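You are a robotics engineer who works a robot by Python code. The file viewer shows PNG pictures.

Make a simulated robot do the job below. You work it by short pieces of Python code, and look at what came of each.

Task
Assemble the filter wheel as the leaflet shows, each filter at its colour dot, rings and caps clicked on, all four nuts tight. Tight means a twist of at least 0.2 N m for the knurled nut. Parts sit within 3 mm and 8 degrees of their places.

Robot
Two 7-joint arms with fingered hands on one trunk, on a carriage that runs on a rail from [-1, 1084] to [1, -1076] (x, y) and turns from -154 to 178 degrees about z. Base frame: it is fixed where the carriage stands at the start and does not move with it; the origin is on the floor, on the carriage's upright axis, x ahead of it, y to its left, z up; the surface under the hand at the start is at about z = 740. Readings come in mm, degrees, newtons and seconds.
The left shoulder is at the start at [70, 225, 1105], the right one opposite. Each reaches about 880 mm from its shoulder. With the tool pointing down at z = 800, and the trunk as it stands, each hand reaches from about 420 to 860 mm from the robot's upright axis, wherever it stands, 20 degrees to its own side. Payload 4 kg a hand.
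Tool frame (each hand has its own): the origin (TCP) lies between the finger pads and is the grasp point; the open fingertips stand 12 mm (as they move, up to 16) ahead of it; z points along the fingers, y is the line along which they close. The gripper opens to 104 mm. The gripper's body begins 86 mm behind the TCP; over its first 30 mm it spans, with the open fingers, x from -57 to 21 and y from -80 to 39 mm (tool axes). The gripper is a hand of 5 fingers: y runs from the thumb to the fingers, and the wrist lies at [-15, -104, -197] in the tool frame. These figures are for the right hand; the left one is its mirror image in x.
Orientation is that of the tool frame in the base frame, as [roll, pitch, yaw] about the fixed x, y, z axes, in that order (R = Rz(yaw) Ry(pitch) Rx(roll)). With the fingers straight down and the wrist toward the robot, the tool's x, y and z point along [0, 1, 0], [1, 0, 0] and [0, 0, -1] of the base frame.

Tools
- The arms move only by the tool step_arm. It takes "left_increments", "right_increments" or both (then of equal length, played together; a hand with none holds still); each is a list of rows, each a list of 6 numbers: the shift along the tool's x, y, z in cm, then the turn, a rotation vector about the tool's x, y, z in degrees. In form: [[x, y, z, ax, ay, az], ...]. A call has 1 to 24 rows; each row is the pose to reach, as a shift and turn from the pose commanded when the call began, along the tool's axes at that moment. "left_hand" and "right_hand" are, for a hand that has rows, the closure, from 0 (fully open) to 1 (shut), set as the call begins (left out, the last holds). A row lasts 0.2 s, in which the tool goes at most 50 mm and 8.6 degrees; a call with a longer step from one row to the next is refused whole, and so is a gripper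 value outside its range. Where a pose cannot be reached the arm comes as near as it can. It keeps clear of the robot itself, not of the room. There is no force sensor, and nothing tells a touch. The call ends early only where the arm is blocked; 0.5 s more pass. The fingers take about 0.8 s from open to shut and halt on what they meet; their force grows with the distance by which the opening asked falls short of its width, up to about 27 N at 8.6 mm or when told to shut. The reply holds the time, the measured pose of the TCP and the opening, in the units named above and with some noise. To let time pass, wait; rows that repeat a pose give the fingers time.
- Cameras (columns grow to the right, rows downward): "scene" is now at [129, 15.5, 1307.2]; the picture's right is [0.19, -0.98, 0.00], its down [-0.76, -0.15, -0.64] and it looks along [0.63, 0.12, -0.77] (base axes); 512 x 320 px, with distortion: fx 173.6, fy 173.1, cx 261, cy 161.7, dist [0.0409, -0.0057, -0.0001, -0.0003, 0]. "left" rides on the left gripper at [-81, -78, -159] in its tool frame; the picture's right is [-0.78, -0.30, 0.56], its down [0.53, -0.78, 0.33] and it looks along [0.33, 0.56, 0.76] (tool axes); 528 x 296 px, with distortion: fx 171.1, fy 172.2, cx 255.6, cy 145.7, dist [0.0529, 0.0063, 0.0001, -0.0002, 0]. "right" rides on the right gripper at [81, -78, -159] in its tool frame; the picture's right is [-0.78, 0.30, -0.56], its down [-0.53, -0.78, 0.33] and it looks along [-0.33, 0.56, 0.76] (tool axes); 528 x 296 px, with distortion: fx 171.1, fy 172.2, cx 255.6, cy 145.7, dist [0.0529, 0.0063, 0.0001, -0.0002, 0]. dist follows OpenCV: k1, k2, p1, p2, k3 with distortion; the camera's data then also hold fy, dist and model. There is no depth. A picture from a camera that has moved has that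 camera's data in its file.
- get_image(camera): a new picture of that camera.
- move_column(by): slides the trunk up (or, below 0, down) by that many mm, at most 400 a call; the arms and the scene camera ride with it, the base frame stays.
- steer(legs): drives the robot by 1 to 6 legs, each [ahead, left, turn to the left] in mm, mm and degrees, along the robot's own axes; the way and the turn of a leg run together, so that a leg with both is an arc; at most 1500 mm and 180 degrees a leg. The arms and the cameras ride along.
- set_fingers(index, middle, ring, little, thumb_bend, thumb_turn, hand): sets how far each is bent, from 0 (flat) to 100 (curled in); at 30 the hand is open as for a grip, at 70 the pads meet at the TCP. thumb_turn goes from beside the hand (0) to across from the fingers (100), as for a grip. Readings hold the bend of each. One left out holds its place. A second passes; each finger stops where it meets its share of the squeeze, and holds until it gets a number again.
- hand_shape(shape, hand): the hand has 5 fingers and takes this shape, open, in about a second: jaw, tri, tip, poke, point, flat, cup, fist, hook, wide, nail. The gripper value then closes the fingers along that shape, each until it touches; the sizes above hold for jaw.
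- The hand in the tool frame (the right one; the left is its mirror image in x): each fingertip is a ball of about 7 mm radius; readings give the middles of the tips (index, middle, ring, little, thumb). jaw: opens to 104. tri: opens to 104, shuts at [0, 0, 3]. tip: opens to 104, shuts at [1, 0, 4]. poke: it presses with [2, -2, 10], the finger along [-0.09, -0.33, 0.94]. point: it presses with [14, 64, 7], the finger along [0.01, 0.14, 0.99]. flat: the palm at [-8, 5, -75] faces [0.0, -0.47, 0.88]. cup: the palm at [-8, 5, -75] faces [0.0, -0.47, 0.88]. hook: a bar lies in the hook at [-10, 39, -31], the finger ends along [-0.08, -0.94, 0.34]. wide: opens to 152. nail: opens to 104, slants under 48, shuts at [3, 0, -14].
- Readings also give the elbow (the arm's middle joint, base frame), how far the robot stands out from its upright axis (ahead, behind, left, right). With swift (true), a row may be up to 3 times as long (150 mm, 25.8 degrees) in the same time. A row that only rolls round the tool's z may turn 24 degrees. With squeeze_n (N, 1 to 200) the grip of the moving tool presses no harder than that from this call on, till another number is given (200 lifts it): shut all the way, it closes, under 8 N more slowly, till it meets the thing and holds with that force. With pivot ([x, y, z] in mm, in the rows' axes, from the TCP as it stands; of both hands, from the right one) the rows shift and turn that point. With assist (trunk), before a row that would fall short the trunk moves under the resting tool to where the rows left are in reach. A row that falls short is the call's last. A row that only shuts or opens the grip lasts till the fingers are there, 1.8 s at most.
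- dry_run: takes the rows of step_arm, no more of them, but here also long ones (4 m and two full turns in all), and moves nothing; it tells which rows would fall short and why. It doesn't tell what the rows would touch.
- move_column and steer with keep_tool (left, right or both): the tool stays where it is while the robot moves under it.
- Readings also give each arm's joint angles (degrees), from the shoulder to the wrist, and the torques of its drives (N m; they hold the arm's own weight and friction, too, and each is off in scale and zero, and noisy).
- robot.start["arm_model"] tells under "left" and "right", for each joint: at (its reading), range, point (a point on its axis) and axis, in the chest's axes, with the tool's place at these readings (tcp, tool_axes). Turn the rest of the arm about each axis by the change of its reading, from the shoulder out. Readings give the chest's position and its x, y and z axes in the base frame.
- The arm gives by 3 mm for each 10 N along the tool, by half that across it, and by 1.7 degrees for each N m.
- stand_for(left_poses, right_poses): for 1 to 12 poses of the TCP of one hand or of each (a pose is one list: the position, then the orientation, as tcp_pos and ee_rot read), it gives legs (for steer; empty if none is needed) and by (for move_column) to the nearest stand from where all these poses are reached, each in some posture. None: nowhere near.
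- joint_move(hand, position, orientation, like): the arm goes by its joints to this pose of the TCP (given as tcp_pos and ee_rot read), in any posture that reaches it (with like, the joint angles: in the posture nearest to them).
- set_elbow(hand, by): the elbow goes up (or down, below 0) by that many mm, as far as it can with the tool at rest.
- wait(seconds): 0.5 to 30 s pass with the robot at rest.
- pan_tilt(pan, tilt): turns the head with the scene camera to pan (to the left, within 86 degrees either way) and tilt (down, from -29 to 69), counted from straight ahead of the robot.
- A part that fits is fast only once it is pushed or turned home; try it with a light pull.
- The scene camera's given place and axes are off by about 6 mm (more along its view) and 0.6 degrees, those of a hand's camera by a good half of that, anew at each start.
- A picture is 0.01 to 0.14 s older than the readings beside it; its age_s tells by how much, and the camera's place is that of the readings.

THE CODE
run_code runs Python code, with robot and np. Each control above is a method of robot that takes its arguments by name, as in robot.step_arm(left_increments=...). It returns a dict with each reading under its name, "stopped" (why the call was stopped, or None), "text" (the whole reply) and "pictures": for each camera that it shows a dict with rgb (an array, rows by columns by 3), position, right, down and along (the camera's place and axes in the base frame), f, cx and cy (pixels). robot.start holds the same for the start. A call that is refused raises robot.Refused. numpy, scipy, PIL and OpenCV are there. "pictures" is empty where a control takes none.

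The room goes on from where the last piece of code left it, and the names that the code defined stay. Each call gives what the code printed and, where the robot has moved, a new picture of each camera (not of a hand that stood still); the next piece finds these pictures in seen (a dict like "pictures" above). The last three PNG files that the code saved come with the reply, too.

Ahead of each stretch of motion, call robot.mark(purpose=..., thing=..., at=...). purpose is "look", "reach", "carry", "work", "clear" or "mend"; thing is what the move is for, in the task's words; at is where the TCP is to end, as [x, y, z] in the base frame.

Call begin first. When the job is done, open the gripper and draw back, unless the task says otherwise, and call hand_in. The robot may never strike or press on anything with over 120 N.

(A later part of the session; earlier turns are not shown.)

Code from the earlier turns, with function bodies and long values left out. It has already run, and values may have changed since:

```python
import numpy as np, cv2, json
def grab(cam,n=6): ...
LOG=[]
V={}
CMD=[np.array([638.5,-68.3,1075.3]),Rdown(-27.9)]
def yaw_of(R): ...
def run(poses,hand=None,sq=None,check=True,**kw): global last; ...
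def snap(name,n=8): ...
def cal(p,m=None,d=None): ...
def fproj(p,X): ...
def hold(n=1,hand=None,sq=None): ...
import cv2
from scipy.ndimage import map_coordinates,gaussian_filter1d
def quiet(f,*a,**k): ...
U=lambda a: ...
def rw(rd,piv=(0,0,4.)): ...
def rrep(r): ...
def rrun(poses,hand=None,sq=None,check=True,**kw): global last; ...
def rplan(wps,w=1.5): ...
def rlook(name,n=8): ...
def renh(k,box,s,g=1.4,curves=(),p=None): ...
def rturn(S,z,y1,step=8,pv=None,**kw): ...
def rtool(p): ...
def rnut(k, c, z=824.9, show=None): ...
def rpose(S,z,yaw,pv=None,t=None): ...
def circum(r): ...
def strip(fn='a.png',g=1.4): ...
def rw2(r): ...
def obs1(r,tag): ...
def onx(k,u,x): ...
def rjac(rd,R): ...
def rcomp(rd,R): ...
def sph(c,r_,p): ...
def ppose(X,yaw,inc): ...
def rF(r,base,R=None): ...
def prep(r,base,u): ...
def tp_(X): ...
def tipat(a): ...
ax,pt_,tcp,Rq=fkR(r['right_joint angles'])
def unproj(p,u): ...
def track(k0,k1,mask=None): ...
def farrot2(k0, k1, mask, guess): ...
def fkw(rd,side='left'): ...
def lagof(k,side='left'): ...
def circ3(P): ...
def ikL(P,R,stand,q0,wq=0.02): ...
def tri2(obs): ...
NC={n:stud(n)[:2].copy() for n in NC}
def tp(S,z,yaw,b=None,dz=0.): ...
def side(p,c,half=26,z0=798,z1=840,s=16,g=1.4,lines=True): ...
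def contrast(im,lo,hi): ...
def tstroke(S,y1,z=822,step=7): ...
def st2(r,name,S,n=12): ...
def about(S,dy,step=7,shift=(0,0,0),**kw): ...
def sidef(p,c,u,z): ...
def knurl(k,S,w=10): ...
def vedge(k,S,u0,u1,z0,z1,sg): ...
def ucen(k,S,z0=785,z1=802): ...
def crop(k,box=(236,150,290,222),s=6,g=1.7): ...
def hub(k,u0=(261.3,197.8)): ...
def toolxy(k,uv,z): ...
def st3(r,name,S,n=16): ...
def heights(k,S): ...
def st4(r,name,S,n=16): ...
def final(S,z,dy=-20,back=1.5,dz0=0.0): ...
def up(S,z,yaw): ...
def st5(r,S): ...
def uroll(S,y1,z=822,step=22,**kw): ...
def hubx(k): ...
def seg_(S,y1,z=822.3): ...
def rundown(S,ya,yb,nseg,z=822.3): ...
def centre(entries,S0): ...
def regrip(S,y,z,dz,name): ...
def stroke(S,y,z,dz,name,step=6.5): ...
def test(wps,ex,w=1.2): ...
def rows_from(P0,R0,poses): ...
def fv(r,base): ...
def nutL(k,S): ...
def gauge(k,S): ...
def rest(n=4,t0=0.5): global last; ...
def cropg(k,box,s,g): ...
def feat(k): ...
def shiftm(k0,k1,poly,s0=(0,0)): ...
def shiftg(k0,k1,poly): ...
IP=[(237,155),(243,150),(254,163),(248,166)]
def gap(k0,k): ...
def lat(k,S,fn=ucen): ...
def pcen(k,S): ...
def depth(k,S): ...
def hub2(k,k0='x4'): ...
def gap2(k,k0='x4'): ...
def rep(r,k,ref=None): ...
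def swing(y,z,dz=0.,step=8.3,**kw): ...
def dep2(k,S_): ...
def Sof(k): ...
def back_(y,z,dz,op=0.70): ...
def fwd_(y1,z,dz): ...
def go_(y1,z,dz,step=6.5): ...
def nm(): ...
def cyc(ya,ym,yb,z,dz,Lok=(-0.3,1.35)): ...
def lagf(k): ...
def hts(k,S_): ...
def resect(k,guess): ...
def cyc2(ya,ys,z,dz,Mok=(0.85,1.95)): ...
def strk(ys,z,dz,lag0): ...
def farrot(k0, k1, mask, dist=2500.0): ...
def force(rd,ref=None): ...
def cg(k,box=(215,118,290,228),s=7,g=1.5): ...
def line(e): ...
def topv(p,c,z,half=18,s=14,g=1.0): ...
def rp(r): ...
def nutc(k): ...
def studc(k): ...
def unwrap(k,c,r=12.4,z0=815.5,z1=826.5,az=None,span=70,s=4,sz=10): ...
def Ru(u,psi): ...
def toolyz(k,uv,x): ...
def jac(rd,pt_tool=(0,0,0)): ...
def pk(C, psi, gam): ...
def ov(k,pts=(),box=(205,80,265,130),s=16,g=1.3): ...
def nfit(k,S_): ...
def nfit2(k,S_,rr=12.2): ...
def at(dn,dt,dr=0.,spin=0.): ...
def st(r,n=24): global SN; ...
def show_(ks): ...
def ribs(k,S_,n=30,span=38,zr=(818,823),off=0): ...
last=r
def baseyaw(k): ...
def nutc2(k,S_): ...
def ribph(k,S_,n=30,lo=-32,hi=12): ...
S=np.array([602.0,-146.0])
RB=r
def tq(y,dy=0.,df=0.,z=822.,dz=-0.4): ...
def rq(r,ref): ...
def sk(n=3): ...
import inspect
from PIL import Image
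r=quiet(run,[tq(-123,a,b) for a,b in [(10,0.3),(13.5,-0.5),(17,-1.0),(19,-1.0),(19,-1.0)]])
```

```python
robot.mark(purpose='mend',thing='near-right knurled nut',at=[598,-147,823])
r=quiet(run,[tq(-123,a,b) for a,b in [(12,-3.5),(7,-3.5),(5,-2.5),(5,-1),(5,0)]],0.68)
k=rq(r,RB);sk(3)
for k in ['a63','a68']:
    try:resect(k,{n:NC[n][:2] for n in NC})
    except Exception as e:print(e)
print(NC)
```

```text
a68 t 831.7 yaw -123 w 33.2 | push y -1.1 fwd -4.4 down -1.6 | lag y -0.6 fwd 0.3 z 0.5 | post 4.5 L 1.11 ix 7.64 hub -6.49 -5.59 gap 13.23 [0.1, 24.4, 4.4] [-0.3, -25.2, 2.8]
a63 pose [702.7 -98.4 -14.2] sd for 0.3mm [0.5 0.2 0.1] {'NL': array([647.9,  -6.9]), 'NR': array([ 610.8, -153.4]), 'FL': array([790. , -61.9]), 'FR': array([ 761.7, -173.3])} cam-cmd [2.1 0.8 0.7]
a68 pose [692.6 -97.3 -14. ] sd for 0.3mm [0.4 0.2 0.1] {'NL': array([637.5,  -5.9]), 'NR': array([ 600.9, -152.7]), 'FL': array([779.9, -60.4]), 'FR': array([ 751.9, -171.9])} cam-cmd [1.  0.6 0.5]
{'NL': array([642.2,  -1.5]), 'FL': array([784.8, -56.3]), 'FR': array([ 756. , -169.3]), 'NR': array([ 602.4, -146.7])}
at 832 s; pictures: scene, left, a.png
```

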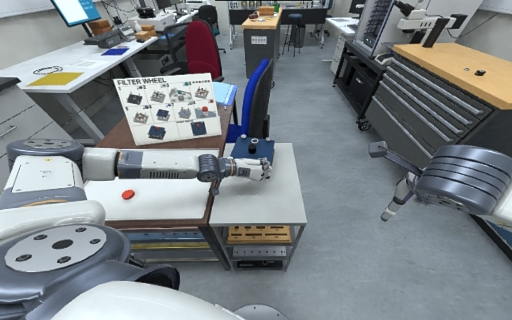

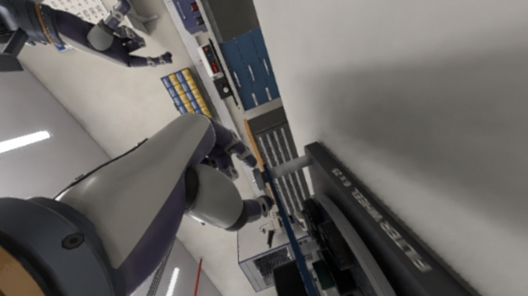

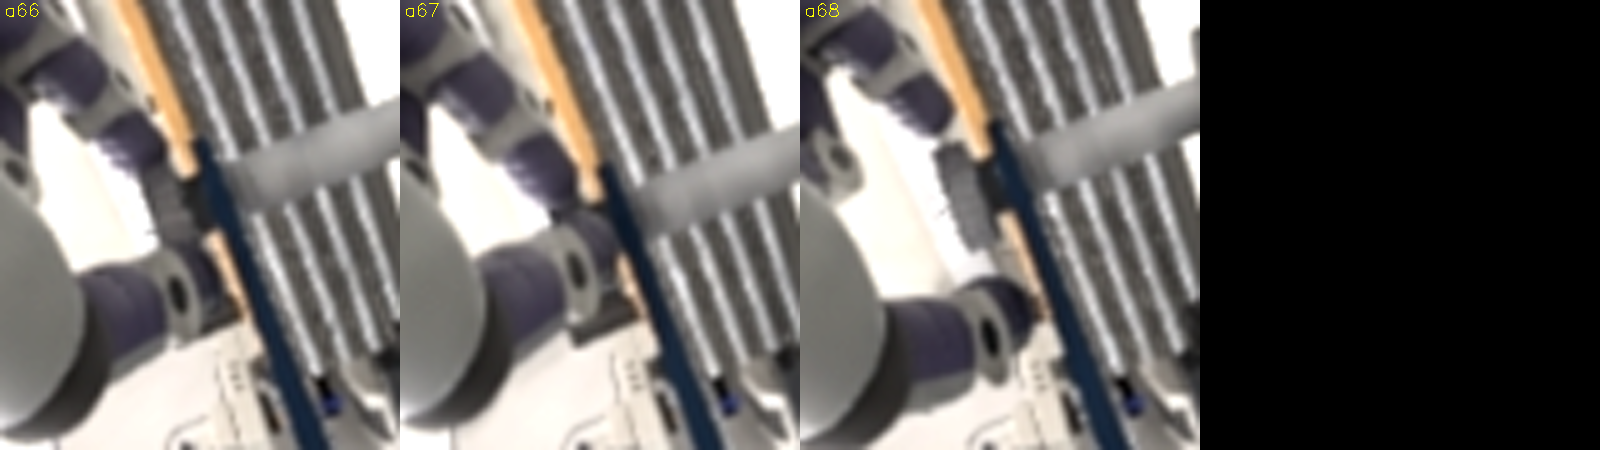

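```python
ref=LOG[198]['r'];c0=LOG[201]['cmd']
for b in range(198,211):
    r=LOG[b]['r'];c=LOG[b]['cmd'];F,res=force(r,ref);ft=np.array(r['left_fingertips'])
    ks=[k for k in V if isinstance(V[k],dict) and 'read' in V[k] and abs(V[k]['read'].get('time_s',0)-r['time_s'])<0.01]
    print(b,'t%.1f'%r['time_s'],'cmd',(c0[1].T@(c[0]-c0[0])).round(1),'F',F.round(1),'pos',(c0[1].T@(np.array(r['left_tcp_pos'])-c0[0])).round(1),r['left_ee_rot'],ft[0],ft[4],r['left_gripper_width'],ks)
print()
ref=LOG[322]['r'];c0=LOG[323]['cmd']
for b in range(322,331):
    r=LOG[b]['r'];c=LOG[b]['cmd'];F,res=force(r,ref);ft=np.array(r['left_fingertips'])
    ks=[k for k in V if isinstance(V[k],dict) and 'read' in V[k] and abs(V[k]['read'].get('time_s',0)-r['time_s'])<0.01]
    print(b,'t%.1f'%r['time_s'],'cmd',(c[0]-c0[0]).round(1),'F',(c[1]@F).round(1),'pos',(np.array(r['left_tcp_pos'])-c0[0]).round(1),r['left_ee_rot'],ft[0],ft[4],r['left_gripper_width'],ks)
print(robot.start['text'][:3000])
```

```text
198 t375.1 cmd [ 0.8  0.7 -0.6] F [0. 0. 0.] pos [ 0.4  1.4 -1.4] [180.0, -44.7, 29.7] [ 0.2 26.5  4.3] [ -0.1 -25.9   3.1] 35.1 ['n2b']
199 t376.6 cmd [0.1 0.7 0.1] F [-0.1 -2.   0.1] pos [ 0.2  0.2 -1.5] [180.0, -44.7, 29.7] [-0.2 16.3  3.7] [ -0.5 -17.    3.5] 16.1 ['n2c']
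200 t377.6 cmd [0.  0.4 0. ] F [ 1.3 -2.8  1.1] pos [ 0.9  0.4 -0.7] [-179.7, -44.9, 22.0] [-0.2 16.3  3.7] [ -1.  -16.4   2.8] 16.0 ['n2c-68']
201 t378.4 cmd [0. 0. 0.] F [ 0.2 -4.8 -2.2] pos [1.4 0.3 0.5] [-179.6, -45.0, 14.1] [-0.2 16.3  3.7] [ -3.  -15.8   2.9] 15.4 ['n2c-76', '_w']
202 t378.9 cmd [-0. -0.  5.] F [ 0.4 -6.6 -7.3] pos [ 0.9 -1.1  0. ] [-179.7, -45.1, 14.1] [-0.2 16.3  3.7] [ -3.  -15.8   2.9] 15.8 ['n2d5']
203 t379.3 cmd [-0. -0.  9.] F [  1.2  -8.2 -12.4] pos [0.5 0.1 2. ] [-179.8, -45.1, 14.1] [-0.2 16.3  3.7] [ -1.3 -16.    3.4] 15.8 ['n2d9']
204 t380.0 cmd [ 0. -0. 13.] F [  0.4  -8.3 -16. ] pos [ 0.3 -0.8  3.9] [-180.0, -45.1, 14.1] [ 0.3 15.2  4.5] [ -1.8 -16.3   3.1] 16.4 ['n2d13']
205 t380.6 cmd [-0.  0.  4.] F [ 0.8 -4.5 -4.7] pos [ 0.3 -0.8  1.8] [-179.8, -45.1, 14.1] [ 0.2 16.3  4.2] [  0.2 -17.    3.9] 16.3 ['n2e']
206 t381.5 cmd [ 1.6  0.  -1.6] F [-0.6 -1.1 -1.1] pos [ 0.6  1.2 -1.5] [-179.7, -44.8, 13.9] [ 0.  20.2  4.4] [ -0.2 -21.6   2.8] 27.7 ['n2f']
207 t382.9 cmd [ 1.6  0.  -1.6] F [ 0.  -1.5 -0. ] pos [ 0.8  0.8 -1.2] [-179.7, -45.0, 14.0] [ 0.4 15.4  3.7] [ -0.8 -16.5   3.4] 15.0 ['n2g']
208 t384.0 cmd [ 2.1 -3.2 14.4] F [14.3  5.7  3.2] pos [10.5  0.5 15.9] [179.6, -45.6, 14.3] [-3.1  1.9 -0.9] [ 3.7  2.4 -5.1] 13.4 ['n2h']
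209 t384.8 cmd [ 8.5 -3.2  8. ] F [ 6.1 -0.9 -2.2] pos [10.3 -2.8  5.8] [-179.9, -45.4, 13.9] [ -6.  -15.8  -8.4] [ 2.1 14.1 -8.2] 7.2 []
210 t386.0 cmd [26.2 -3.2 -9.7] F [-1.  -0.7 -1.2] pos [ 25.   -3.2 -10.1] [179.9, -44.9, 14.0] [-0.8 16.8  4.2] [  1.2 -17.6   2.6] 20.3 ['n2i']

322 t663.4 cmd [0. 0. 0.] F [0. 0. 0.] pos [ 0.5  1.4 -0.7] [-179.8, -66.1, 78.7] [ 0.2 24.9  4.1] [  0.2 -24.9   3.2] 34.3 ['z2']
323 t664.7 cmd [0. 0. 0.] F [-0.9  0.   0.3] pos [-0.1  0.7  0.8] [-179.8, -66.0, 78.7] [ 0.5 15.   4. ] [ -0.4 -18.6   2.7] 22.8 ['z3']
324 t665.5 cmd [ 0.  0. -9.] F [-2.1  0.3  6. ] pos [ 0.  -0.5 -6.2] [179.7, -66.1, 79.3] [ 0.6 15.3  3.5] [  2.3 -19.3   2.5] 22.4 ['z4']
325 t666.4 cmd [0. 0. 3.] F [-1.2  0.7 -5.8] pos [0.9 1.6 2.3] [-179.7, -66.0, 78.6] [-0.8 15.   3. ] [ -2.9 -20.5   2.7] 22.2 ['z5']
326 t668.1 cmd [-2.1 -1.4 -0. ] F [ 0.4 -1.   0.8] pos [-1.7 -0.8 -0. ] [-179.8, -66.0, 78.6] [-0.7 17.6  3.9] [ -2.  -21.9   3.6] 27.0 ['z7']
327 t669.2 cmd [-2.1 -1.4 -0. ] F [-1.4 -0.3  0.1] pos [-1.5 -0.3 -1. ] [-179.6, -66.0, 78.5] [ 0.6 16.6  3.7] [ -1.  -16.2   2.9] 18.2 ['z8']
328 t670.0 cmd [ -2.1  -1.4 -11.5] F [-1.   0.8 12.3] pos [-1.6 -0.2 -4.7] [178.9, -66.3, 80.1] [ 0.6 16.6  3.7] [  3.3 -16.3   1.8] 17.8 ['z9']
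329 t675.6 cmd [-2.8 -4.7 23.4] F [-0.2 -0.6  0.2] pos [-2.3 -2.9 23.1] [-179.5, -65.9, 78.5] [-2.5  3.   3.5] [-4.  -4.7  2.1] 0.0 []
330 t676.9 cmd [-2.8 -4.7 23.4] F [ 0.2 -0.3  0.1] pos [-2.1 -3.3 23.1] [-179.5, -65.9, 78.4] [ 1.2 24.4  3.9] [ -0.2 -25.7   3.4] 37.0 ['zb']
time_s: 0.0
left_tcp_pos: [544.7, 335.4, 1075.1]
left_ee_rot: [179.9, 0.0, 89.9]
left_gripper_width: 103.6
left_shape: jaw
left_bend: [30.0, 30.0, 30.0, 30.0, 30.0, 97.0]
left_fingertips: [[-5.8, 57.7, 3.1], [10.3, 59.1, 4.5], [28.2, 58.9, -1.1], [43.1, 56.9, -19.1], [0.3, -58.9, 2.1]]
left_joint angles: [62.5, 44.7, -15.4, 106.8, 53.2, -114.9, 25.0]
left_joint torques: [13.32, 3.7, 6.39, 1.12, -0.39, 0.83, 0.1]
left_elbow: [297.5, 460.6, 1007.8]
right_tcp_pos: [612.1, -171.8, 1075.2]
right_ee_rot: [180.0, 0.0, 90.0]
right_gripper_width: 104.0
right_shape: jaw
right_bend: [30.0, 30.0, 30.0, 30.0, 30.0, 97.0]
right_fingertips: [[6.3, 57.9, 3.3], [-11.2, 58.4, 4.0], [-28.3, 59.4, -0.2], [-42.8, 57.2, -18.9], [-0.4, -59.0, 1.8]]
right_joint angles: [91.9, 38.1, -63.3, 96.2, -116.5, 95.7, -129.7]
right_joint torques: [17.56, 1.05, 6.82, -0.06, -0.45, -0.34, 0.09]
right_elbow: [348.7, -422.2, 1124.2]
trunk travel left (down, up): [-600.0, 340.0]
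robot x, y, heading: [-3.1, 3.2, 0.1]
stands out: [689.0, 228.0, 1304.0, 1297.0]
chest position: [-0.0, 0.1, 1104.8]
chest axes: [[1.0, 0.0, 0.0], [0.0, 1.0, 0.0], [0.0, 0.0, 1.0]]
head pan, tilt: [11.1, 50.3]
at 832 s; pictures: none, as the robot has not moved
```

```python
S=S+5*U(-123)[:2];print(S,tq(-123)[0]-CMD[0])
robot.mark(purpose='work',thing='near-right knurled nut',at=CMD[0].round().tolist())
RB2=dict(last)
r=quiet(hold,1,0.9,9);k=rq(r,RB2);sk(2)
```

```text
[ 599.28 -150.19] [0. 0. 0.]
a69 t 833.7 yaw -123 w 20.1 | push y -2.4 fwd 0.1 down -1.0 | lag y -0.7 fwd 0.2 z 1.2 | post -1.3 L 0.18 ix 2.65 hub 0.23 3.40 gap -0.75 [-1.9, 17.3, 3.2] [-1.0, -11.2, 1.6]
at 834 s; pictures: scene, left, a.png
```

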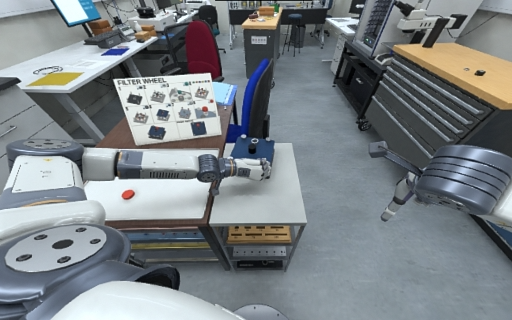

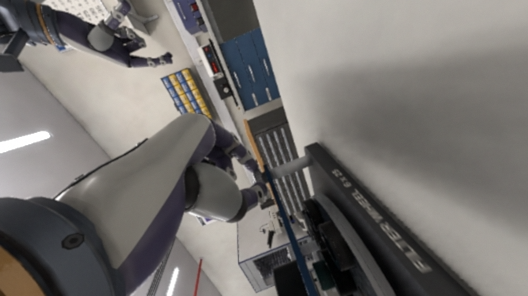

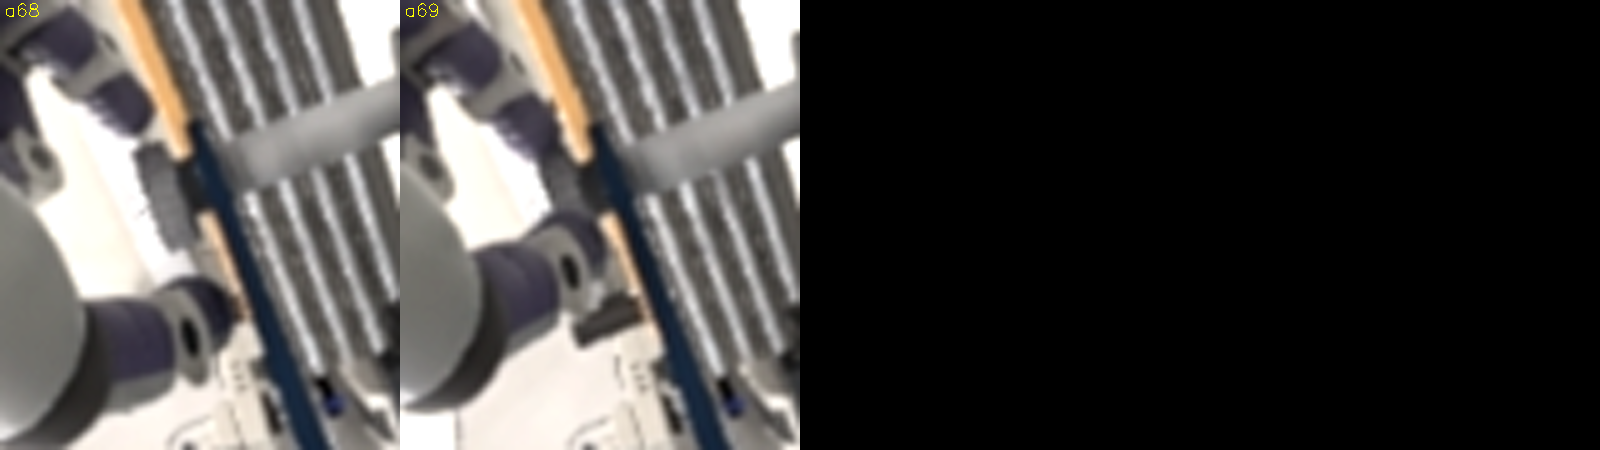

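```python
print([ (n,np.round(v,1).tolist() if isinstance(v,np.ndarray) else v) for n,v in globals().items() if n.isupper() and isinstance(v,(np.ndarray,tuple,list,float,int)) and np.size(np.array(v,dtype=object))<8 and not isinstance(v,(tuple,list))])
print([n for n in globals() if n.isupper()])
for n in ['BASE','BP','B0','WB','WC','COV','COV0']:
    if n in globals():print(n,globals()[n])
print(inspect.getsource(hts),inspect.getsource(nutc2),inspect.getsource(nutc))
```

```text
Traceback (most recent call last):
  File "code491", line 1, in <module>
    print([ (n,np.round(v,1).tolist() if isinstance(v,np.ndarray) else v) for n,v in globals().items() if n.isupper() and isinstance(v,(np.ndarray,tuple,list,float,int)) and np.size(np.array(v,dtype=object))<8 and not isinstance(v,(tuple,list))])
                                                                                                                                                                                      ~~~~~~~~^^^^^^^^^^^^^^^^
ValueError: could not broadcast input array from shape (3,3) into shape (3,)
at 834 s; pictures: none, as the robot has not moved
```

```python
robot.mark(purpose='mend',thing='near-right knurled nut',at=[603,-157,823])
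r=quiet(run,[tq(-123,a,b) for a,b in [(0.5,0),(3,2),(4,6),(4,10)]],0.70)
S=S+4*U(-123)[:2]+10*U(-33)[:2];print(S)
k=rq(r,RB2)
r=quiet(hold,1,0.9,9);k=rq(r,RB2);sk(3)
```

```text
[ 605.48 -158.99]
a70 t 835.4 yaw -123 w 31.2 | push y -0.0 fwd -0.5 down -0.0 | lag y -0.4 fwd 0.6 z 0.4 | post -0.0 L 1.06 ix 6.47 hub 0.47 -6.53 gap 13.01 [0.2, 21.8, 3.9] [0.2, -22.6, 3.7]
a71 t 836.6 yaw -123 w 22.0 | push y 0.9 fwd 0.8 down 1.3 | lag y -0.5 fwd 0.6 z 0.6 | post -0.2 L 0.84 ix 1.71 hub 0.44 -2.13 gap 3.83 [-0.9, 16.6, 3.4] [0.0, -17.4, 2.8]
at 837 s; pictures: scene, left, a.png
```

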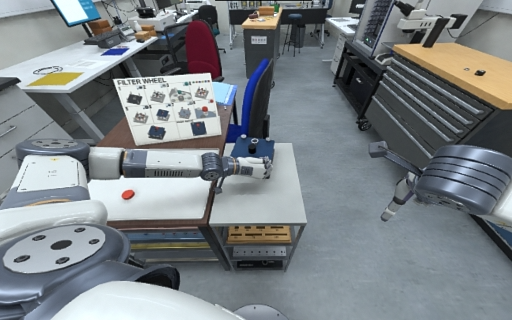

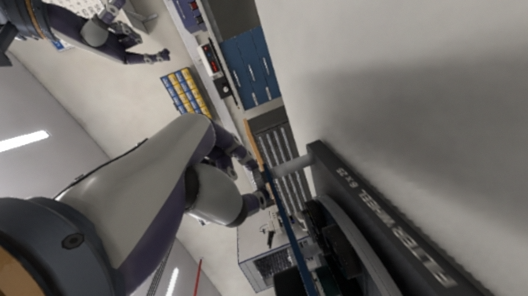

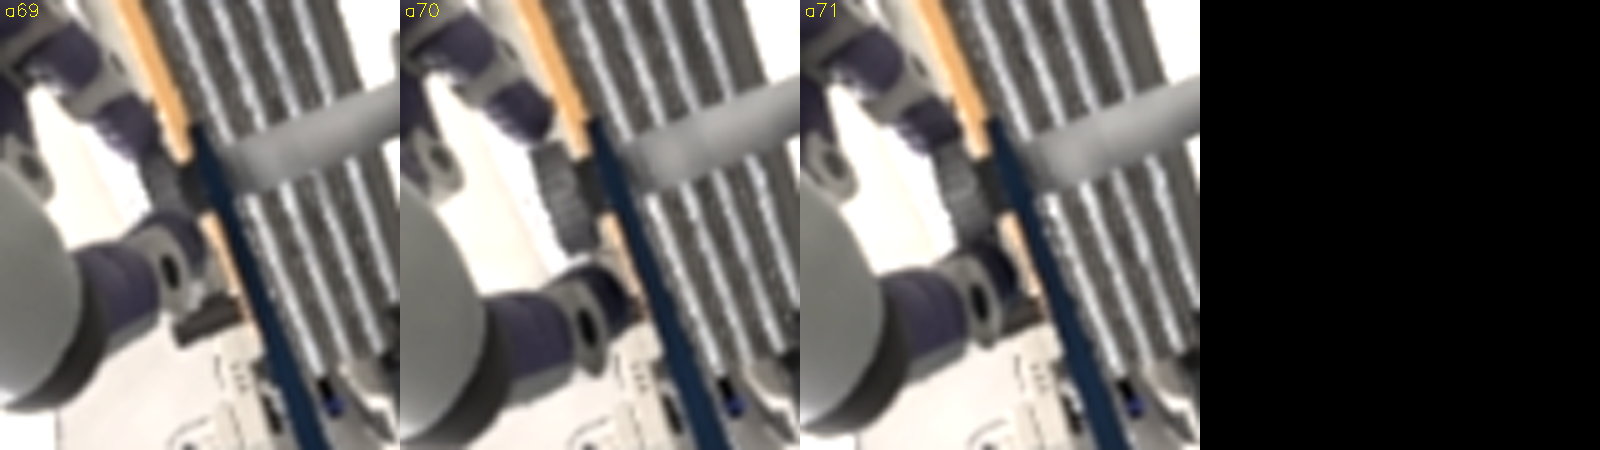

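```python
robot.mark(purpose='work',thing='near-right knurled nut',at=CMD[0].round().tolist())
r=quiet(run,[tq(y) for y in (-123,-123,-123.5,-125,-128)],1.0,200);k=rq(r,RB2);print(dep2(k,S)[-1]);sk(2)
```

```text
a72 t 838.0 yaw -128 w 19.0 | push y -2.0 fwd -1.4 down -1.0 | lag y -0.3 fwd 1.0 z -0.5 | post 1.2 L 1.90 ix 1.31 hub 0.14 -0.08 gap 1.39 [-0.3, 15.7, 3.8] [-1.2, -16.9, 1.9]
1.2915780489536104
at 838 s; pictures: scene, left, a.png
```

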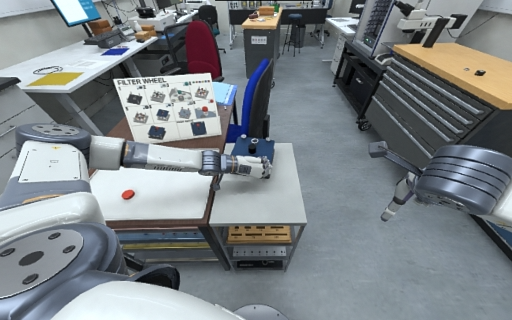

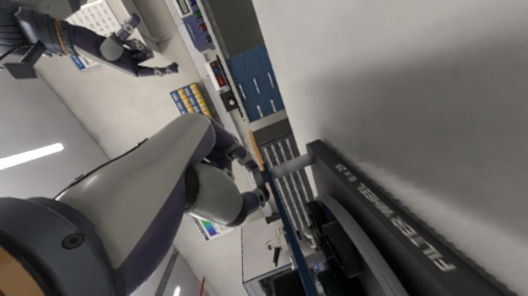

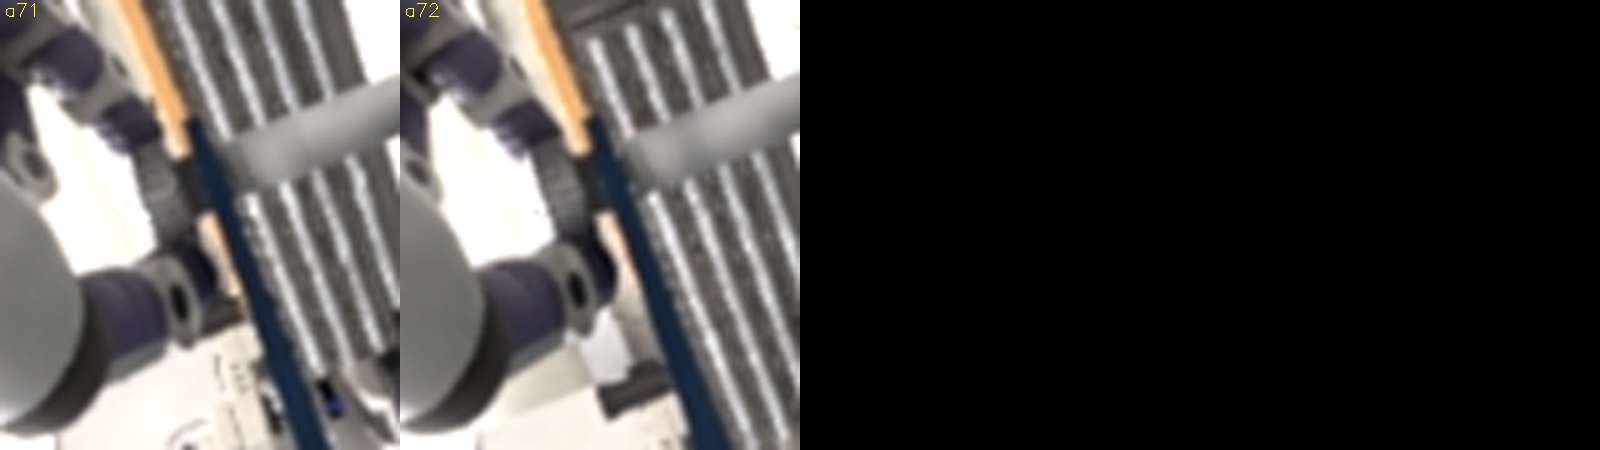

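```python
r=quiet(run,[tq(y,0,d) for y,d in ((-130,-0.7),(-136,-0.7),(-136,-0.7))]);k=rq(r,RB2);print(dep2(k,S)[-1]);sk(3)
```

```text
a73 t 839.1 yaw -136 w 18.6 | push y 0.2 fwd -4.5 down -1.5 | lag y -1.1 fwd 1.1 z 0.2 | post 0.1 L 1.90 ix 1.23 hub -0.18 0.46 gap 0.77 [0.5, 17.4, 3.5] [-1.2, -16.9, 1.9]
1.0581246787481255
at 839 s; pictures: scene, left, a.png
```

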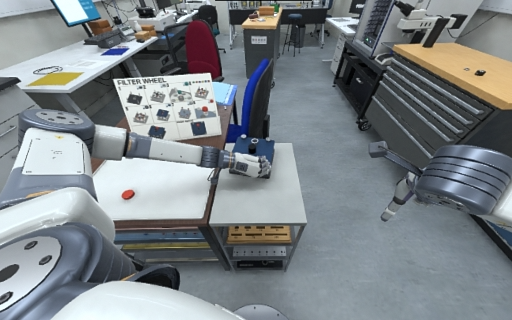

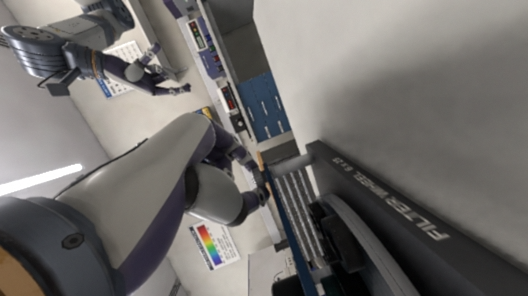

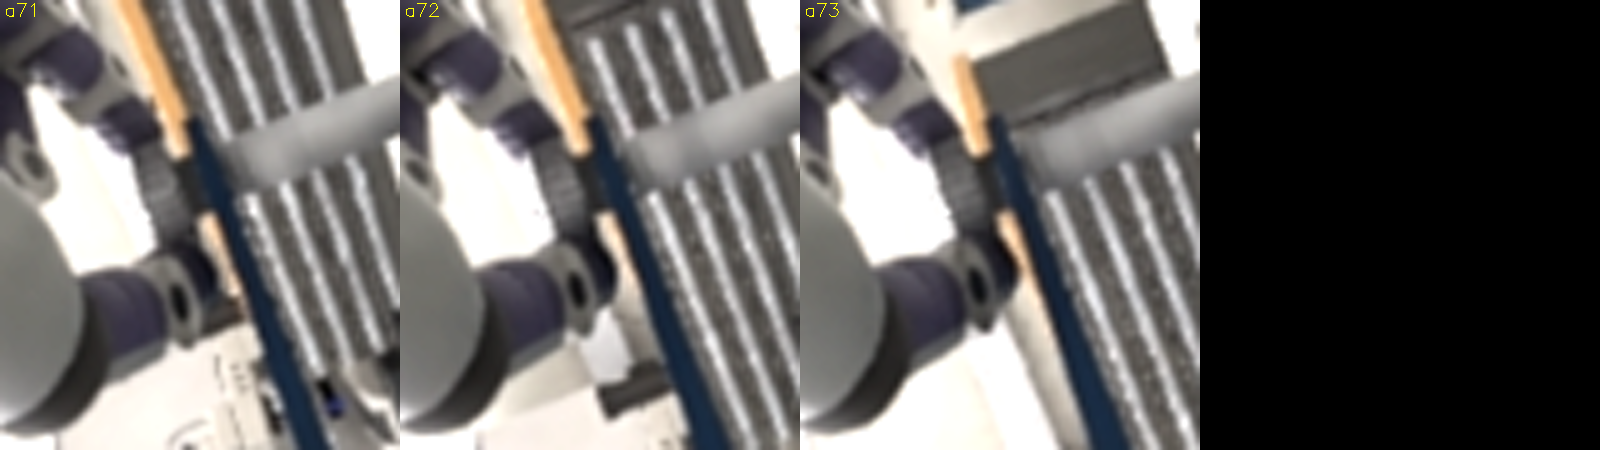

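```python
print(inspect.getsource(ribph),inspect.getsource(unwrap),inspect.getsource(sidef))
def rimside(k,S_,z0=818,z1=823.3):
    p=cal(V[k]);c,w=pcen(k,S_);o=p['position'][:2];d=(S_-o)/np.linalg.norm(S_-o);C=S_+c*np.array([d[1],-d[0]]);a0=np.degrees(np.arctan2(-d[1],-d[0]))
    th=a0+np.arange(-60,60.01,0.5);z=np.arange(814,828,0.25);g=p['rgb'].astype(float).mean(2)
    X=np.array([[np.r_[C+12.0*U(t)[:2],zz] for t in th] for zz in z]);u=fproj(p,X.reshape(-1,3))
    im=map_coordinates(g,[u[:,1],u[:,0]],order=3).reshape(len(z),len(th));return th,z,im,a0
import matplotlib;matplotlib.use('Agg');import matplotlib.pyplot as plt
ks=['a63','a64','a68','a70','a71','a72','a73'];Ss=[np.array([602,-146.]),np.array([602,-146.]),S,S,S,S,S]
fig,ax=plt.subplots(len(ks),2,figsize=(14,12))
for i,(k,s_) in enumerate(zip(ks,Ss)):
    th,z,im,a0=rimside(k,s_);ax[i,0].imshow(im[::-1],cmap='gray',extent=(th[0],th[-1],z[0],z[-1]),aspect='auto',vmin=50,vmax=150);ax[i,0].set_ylabel(k)
    pr=im[(z>818.5)&(z<823)].mean(0);ax[i,1].plot(th,pr-gaussian_filter1d(pr,12));ax[i,1].set_ylim(-8,8);ax[i,1].grid()
plt.tight_layout();plt.savefig('a.png')
```

```text
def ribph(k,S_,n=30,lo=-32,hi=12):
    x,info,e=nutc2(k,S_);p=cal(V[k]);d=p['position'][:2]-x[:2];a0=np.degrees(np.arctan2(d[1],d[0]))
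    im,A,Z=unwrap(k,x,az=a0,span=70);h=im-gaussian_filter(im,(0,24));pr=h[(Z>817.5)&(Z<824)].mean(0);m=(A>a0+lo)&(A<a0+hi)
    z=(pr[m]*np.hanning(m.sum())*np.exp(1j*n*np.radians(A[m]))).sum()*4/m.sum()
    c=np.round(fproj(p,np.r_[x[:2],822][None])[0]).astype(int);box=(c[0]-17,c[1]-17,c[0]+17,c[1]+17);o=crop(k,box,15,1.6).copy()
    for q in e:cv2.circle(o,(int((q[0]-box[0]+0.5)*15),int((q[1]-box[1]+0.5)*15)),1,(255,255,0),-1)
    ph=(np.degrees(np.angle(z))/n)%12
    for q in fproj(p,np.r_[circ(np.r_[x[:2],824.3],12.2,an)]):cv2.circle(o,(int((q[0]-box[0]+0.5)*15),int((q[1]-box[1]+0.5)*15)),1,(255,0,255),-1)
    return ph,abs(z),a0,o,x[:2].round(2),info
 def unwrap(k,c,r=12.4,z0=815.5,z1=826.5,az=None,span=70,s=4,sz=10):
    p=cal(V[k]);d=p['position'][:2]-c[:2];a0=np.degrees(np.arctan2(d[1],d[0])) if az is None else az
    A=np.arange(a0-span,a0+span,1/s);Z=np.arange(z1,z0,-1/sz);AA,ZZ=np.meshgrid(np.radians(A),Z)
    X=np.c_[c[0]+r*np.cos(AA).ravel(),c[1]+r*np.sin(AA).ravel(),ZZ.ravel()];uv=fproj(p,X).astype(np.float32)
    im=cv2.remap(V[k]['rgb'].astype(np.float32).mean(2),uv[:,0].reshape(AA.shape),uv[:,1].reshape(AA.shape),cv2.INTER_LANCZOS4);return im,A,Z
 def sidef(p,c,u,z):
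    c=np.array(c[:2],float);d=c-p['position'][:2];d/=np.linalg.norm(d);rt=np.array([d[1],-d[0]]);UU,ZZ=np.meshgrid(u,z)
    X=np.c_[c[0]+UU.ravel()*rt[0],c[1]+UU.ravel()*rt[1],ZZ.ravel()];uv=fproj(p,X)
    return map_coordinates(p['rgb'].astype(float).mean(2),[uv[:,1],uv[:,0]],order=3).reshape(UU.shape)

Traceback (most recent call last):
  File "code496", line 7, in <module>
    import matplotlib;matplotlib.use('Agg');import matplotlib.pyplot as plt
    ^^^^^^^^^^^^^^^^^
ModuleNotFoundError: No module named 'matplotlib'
at 839 s; pictures: none, as the robot has not moved
```

```python
def rimplot(ks,Ss):
    rows=[]
    for k,s_ in zip(ks,Ss):
        th,z,im,a0=rimside(k,s_);I=cv2.resize(np.uint8(np.clip((im[::-1]-60)*3,0,255)),(723,112),interpolation=cv2.INTER_CUBIC);I=np.dstack([I]*3)
        pr=im[(z>818.5)&(z<823)].mean(0);h=pr-gaussian_filter1d(pr,12);P=np.full((112,723,3),255,np.uint8)
        for t in np.arange(-360,360,12):
            x=int((t-th[0])*6)
            if 0<=x<723:cv2.line(P,(x,0),(x,111),(200,200,200),1)
        cv2.polylines(P,[np.c_[np.arange(len(h))*3,56-h*9].astype(np.int32)],False,(0,0,200),1);cv2.putText(I,k,(3,14),0,0.5,(255,255,0));rows.append(np.c_[I.transpose(2,0,1),P.transpose(2,0,1)].transpose(1,2,0))
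        m=abs(th-a0-0)<26;o=[]
        for n in (24,27,30,33,36):
            zc=(h[m]*np.hanning(m.sum())*np.exp(1j*n*np.radians(th[m]))).sum()*4/m.sum();o.append('n%d %.1f@%.1f'%(n,abs(zc),(np.degrees(np.angle(zc))/n)%(360/n)))
        print(k,'a0 %.1f'%a0,*o)
    Image.fromarray(np.concatenate(rows)).save('a.png')
rimplot(ks,Ss)
```

```text
Traceback (most recent call last):
  File "code497", line 15, in <module>
    rimplot(ks,Ss)
               ^^
NameError: name 'Ss' is not defined
at 839 s; pictures: none, as the robot has not moved
```

```python
ks=['a63','a64','a68','a70','a71','a72','a73'];Ss=[np.array([602,-146.]),np.array([602,-146.]),S,S,S,S,S]
rimplot(ks,Ss)
```

```text
a63 a0 129.7 n24 1.8@1.7 n27 1.9@2.4 n30 1.6@2.9 n33 1.2@3.2 n36 0.7@3.4
a64 a0 129.7 n24 2.5@1.3 n27 2.3@2.2 n30 1.8@2.8 n33 1.2@3.2 n36 0.7@3.4
a68 a0 124.0 n24 1.2@9.5 n27 0.9@8.7 n30 0.5@7.9 n33 0.2@6.4 n36 0.1@4.1
a70 a0 124.1 n24 2.3@8.9 n27 2.0@8.5 n30 1.4@8.0 n33 0.7@7.3 n36 0.3@6.0
a71 a0 124.1 n24 2.6@9.5 n27 2.2@9.2 n30 1.5@8.8 n33 0.9@8.1 n36 0.5@7.3
a72 a0 119.1 n24 2.5@10.4 n27 2.5@8.7 n30 2.1@7.4 n33 1.4@6.2 n36 0.8@4.8
a73 a0 110.9 n24 2.8@11.3 n27 2.5@8.8 n30 1.7@6.8 n33 0.9@4.9 n36 0.4@2.8
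at 839 s; pictures: a.png
```

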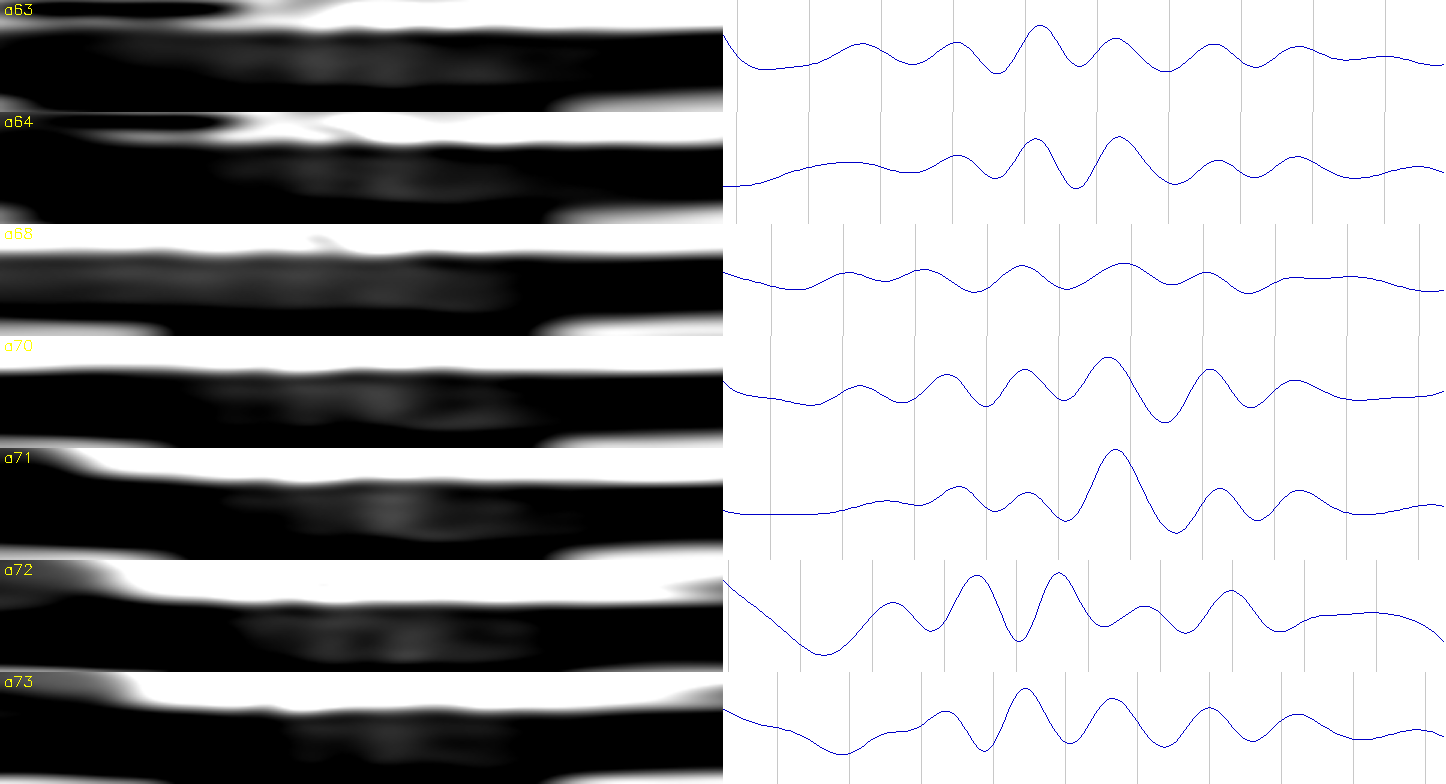

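```python
r=quiet(run,[tq(-136,a,b) for a,b in ((3.5,-0.4),(7,-0.2),(10,0),(10,0))]);k=rq(r,RB2);print(dep2(k,S)[-1])
def ribw(k,S_,n=25,span=27):
    th,z,im,a0=rimside(k,S_);pr=im[(z>818.5)&(z<823)].mean(0);h=pr-gaussian_filter1d(pr,12);m=abs(th-a0)<span
    zc=(h[m]*np.hanning(m.sum())*np.exp(1j*n*np.radians(th[m]))).sum()*4/m.sum();return round((np.degrees(np.angle(zc))/n)%(360/n),1),round(abs(zc),1)
print([ribw(q,S) for q in ('a70','a71','a72','a73',k)]);sk(3)
```

```text
a74 t 840.1 yaw -136 w 18.2 | push y 9.0 fwd -2.9 down 0.1 | lag y -7.9 fwd -0.2 z -0.1 | post 3.7 L 1.56 ix -0.69 hub 0.14 -1.82 gap 1.13 [-1.0, 12.7, 2.2] [-0.5, -19.7, 3.3]
2.8184322898692606
[(np.float64(13.6), np.float64(2.3)), (np.float64(14.3), np.float64(2.5)), (np.float64(0.2), np.float64(2.6)), (np.float64(0.8), np.float64(2.7)), (np.float64(1.6), np.float64(1.7))]
at 840 s; pictures: scene, a.png
```

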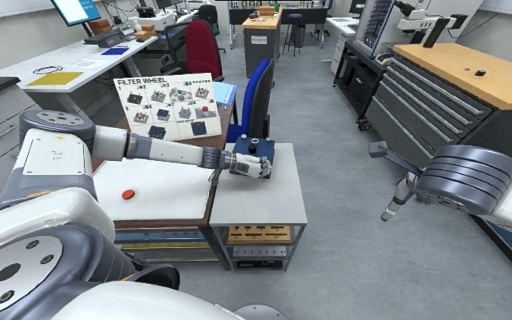

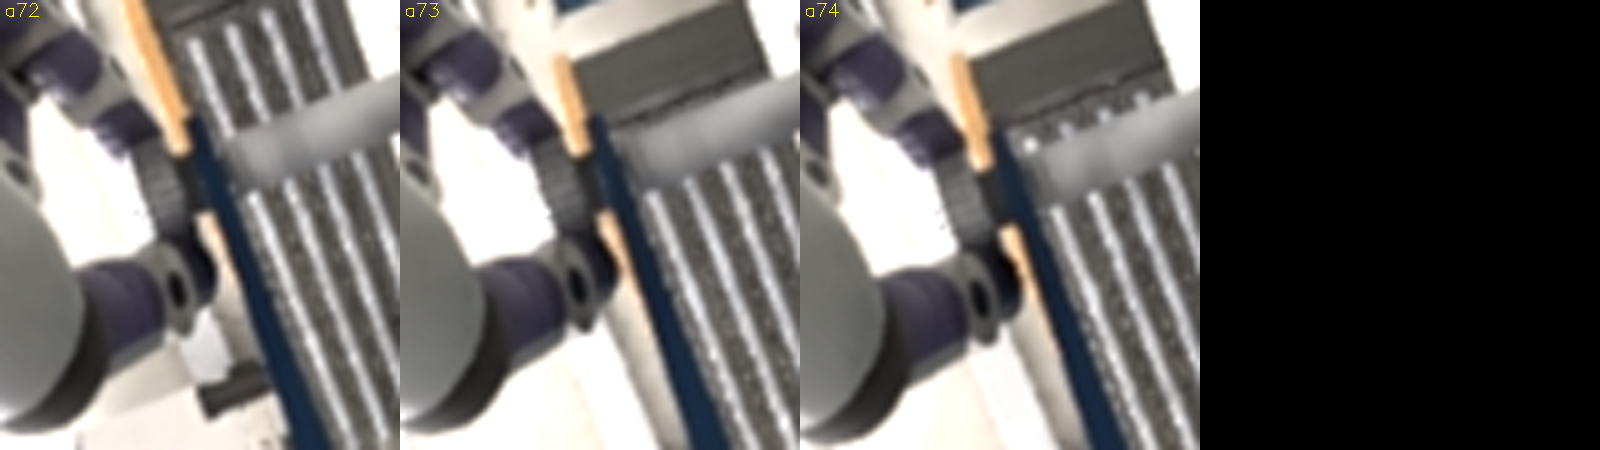

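```python
def sidestrip(ks,S_):
    o=[]
    for k in ks:
        p=cal(V[k]);u=np.arange(-20,20,0.1);z=np.arange(832,780,-0.1);ch=[]
        for c_ in range(3):
            q=dict(p);q['rgb']=np.repeat(p['rgb'][...,c_:c_+1],3,2);ch.append(sidef(q,S_,u,z))
        I=np.uint8(np.clip((np.dstack(ch).clip(0)/255)**0.7*255,0,255)).copy();c,w=pcen(k,S_)
        for x in (c-w/2,c+w/2):cv2.line(I,(int((x+20)*10),300),(int((x+20)*10),500),(255,0,0),1)
        cv2.line(I,(200,0),(200,520),(0,255,0),1);cv2.putText(I,'%s %.1f %.1f'%(k,c,w),(3,14),0,0.5,(255,0,0));o.append(I)
    Image.fromarray(np.concatenate(o,1)).save('a.png')
sidestrip(['a71','a72','a73','a74'],S)
```

```text
at 840 s; pictures: a.png
```

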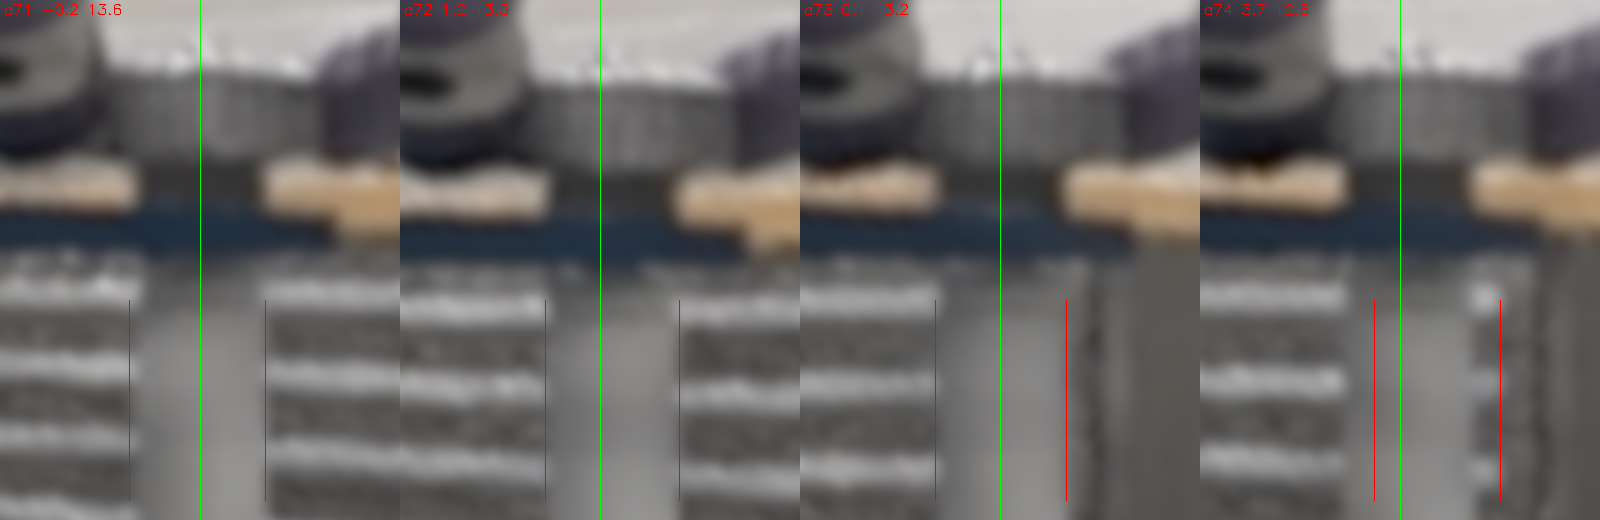

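```python
pcen_old=pcen
def pcen(k,S_):
    u=np.arange(-16,16,0.05);p=cal(V[k]);best=None
    for z0 in (812.5,813.25,814.0):
        pr=sidef(p,S_,u,np.arange(z0,z0+1.6,0.25)).mean(0);g=gaussian_filter1d(pr,6,order=1)
        for i in range(60,330):
            for w in range(240,272):
                sc=max(-g[i],0)*max(g[i+w],0)
                if best is None or sc>best[0]:best=(sc,i,w)
    a=u[best[1]];b=u[best[1]+best[2]];pcen.sc=best[0]
    return (a+b)/2,b-a
for q in ('a70','a71','a72','a73','a74'):
    d=dep2(q,S);print(q,np.round(d,2),'sc %.2f'%pcen.sc,ribw(q,S))
S_o=np.array([602,-146.])
for q in ('a59','a60','a61','a62','a63','a64','a65','a66'):
    d=dep2(q,S_o);print(q,np.round(d,2),'sc %.2f'%pcen.sc,ribw(q,S_o))
rimplot(['a70','a71','a72','a73','a74'],[S]*5)
```

```text
a70 [-0.1  13.2   1.01  6.47 -6.53  1.04] sc 5.76 (np.float64(13.8), np.float64(2.3))
a71 [ 0.05 13.3   1.17  1.71 -2.13  1.38] sc 6.36 (np.float64(13.0), np.float64(2.5))
a72 [ 1.33 13.55  2.01  1.31 -0.08  1.4 ] sc 5.39 (np.float64(14.1), np.float64(2.5))
a73 [-0.05 13.2   1.77  1.23  0.46  0.92] sc 4.92 (np.float64(1.4), np.float64(2.7))
a74 [ 0.75 13.2  -1.67 -0.69 -1.82 -0.41] sc 6.77 (np.float64(1.3), np.float64(1.7))
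a59 [-1.17 13.25  1.16  0.63 -2.26  1.98] sc 5.70 (np.float64(8.5), np.float64(1.7))
a60 [ 0.75 13.3   0.18 -0.45 -1.1   0.95] sc 7.15 (np.float64(7.7), np.float64(1.6))
a61 [-0.12 13.25 -1.46 -2.05 -2.64  0.89] sc 4.36 (np.float64(7.2), np.float64(2.1))
a62 [-0.67 13.25  0.14 -3.44 -2.12  2.92] sc 6.16 (np.float64(6.6), np.float64(1.2))
a63 [-1.67 13.25 -0.25  7.53 -6.06 -0.99] sc 3.10 (np.float64(6.7), np.float64(1.9))
a64 [-1.45 13.1  -0.28  0.75 -2.51  0.6 ] sc 3.82 (np.float64(6.6), np.float64(2.4))
a65 [ 2.5  12.8  -5.3  -3.52 -2.05 -2.52] sc 2.95 (np.float64(8.2), np.float64(2.5))
a66 [ 0.45 12.9  -3.41 -1.82 -0.81 -2.09] sc 6.83 (np.float64(8.9), np.float64(1.3))
a70 a0 124.1 n24 2.3@9.1 n27 2.0@8.7 n30 1.4@8.2 n33 0.7@7.5 n36 0.3@6.2
a71 a0 124.1 n24 2.8@8.2 n27 2.2@7.9 n30 1.5@7.5 n33 0.8@7.0 n36 0.4@6.1
a72 a0 119.1 n24 2.5@9.9 n27 2.5@8.3 n30 2.0@7.0 n33 1.3@5.8 n36 0.7@4.4
a73 a0 110.9 n24 2.8@11.9 n27 2.5@9.4 n30 1.8@7.3 n33 1.0@5.4 n36 0.4@3.2
a74 a0 112.5 n24 1.6@11.5 n27 1.7@9.5 n30 1.4@7.7 n33 0.9@6.0 n36 0.5@4.5
at 840 s; pictures: a.png
```

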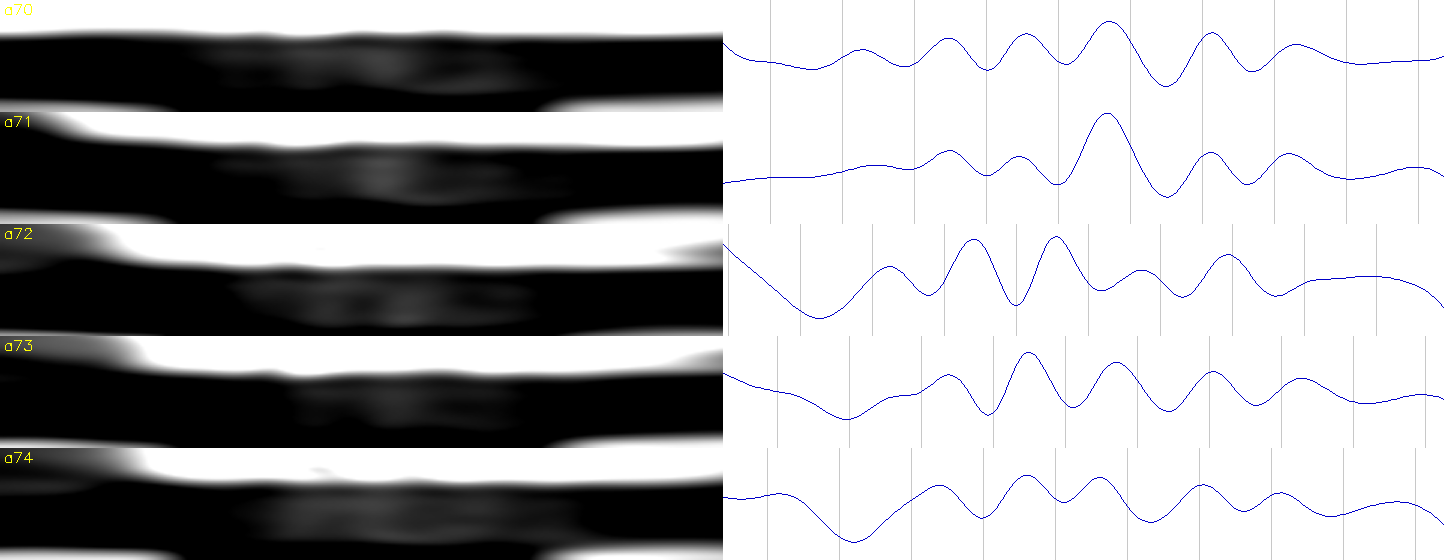

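```python
def ribw(k,S_,n=30,span=26):
    th,z,im,a0=rimside(k,S_);pr=im[(z>818.5)&(z<823)].mean(0);h=pr-gaussian_filter1d(pr,12);m=abs(th-a0)<span
    zc=(h[m]*np.hanning(m.sum())*np.exp(1j*n*np.radians(th[m]))).sum()*4/m.sum();return float(round((np.degrees(np.angle(zc))/n)%(360/n),1)),float(round(abs(zc),1))
def rq2(r,ref):
    k=rq(r,ref);d=dep2(k,S);print('     D %.2f rib'%(d[2]-0.8*(d[3]+d[4])),ribw(k,S),'sc %.1f'%pcen.sc);return k
r=quiet(run,[tq(y,10,d) for y,d in ((-138,1.0),(-142,1.2),(-142,1.2))]);k=rq2(r,RB2);sk(3)
```

```text
a75 t 841.1 yaw -142 w 17.8 | push y 8.1 fwd 3.6 down -0.4 | lag y -7.4 fwd -4.8 z -0.5 | post -0.8 L -4.18 ix -1.82 hub 0.40 -2.32 gap 0.50 [-1.4, 10.9, 1.5] [-0.7, -19.7, 3.5]
     D -0.87 rib (7.1, 1.5) sc 6.4
at 841 s; pictures: scene, left, a.png
```

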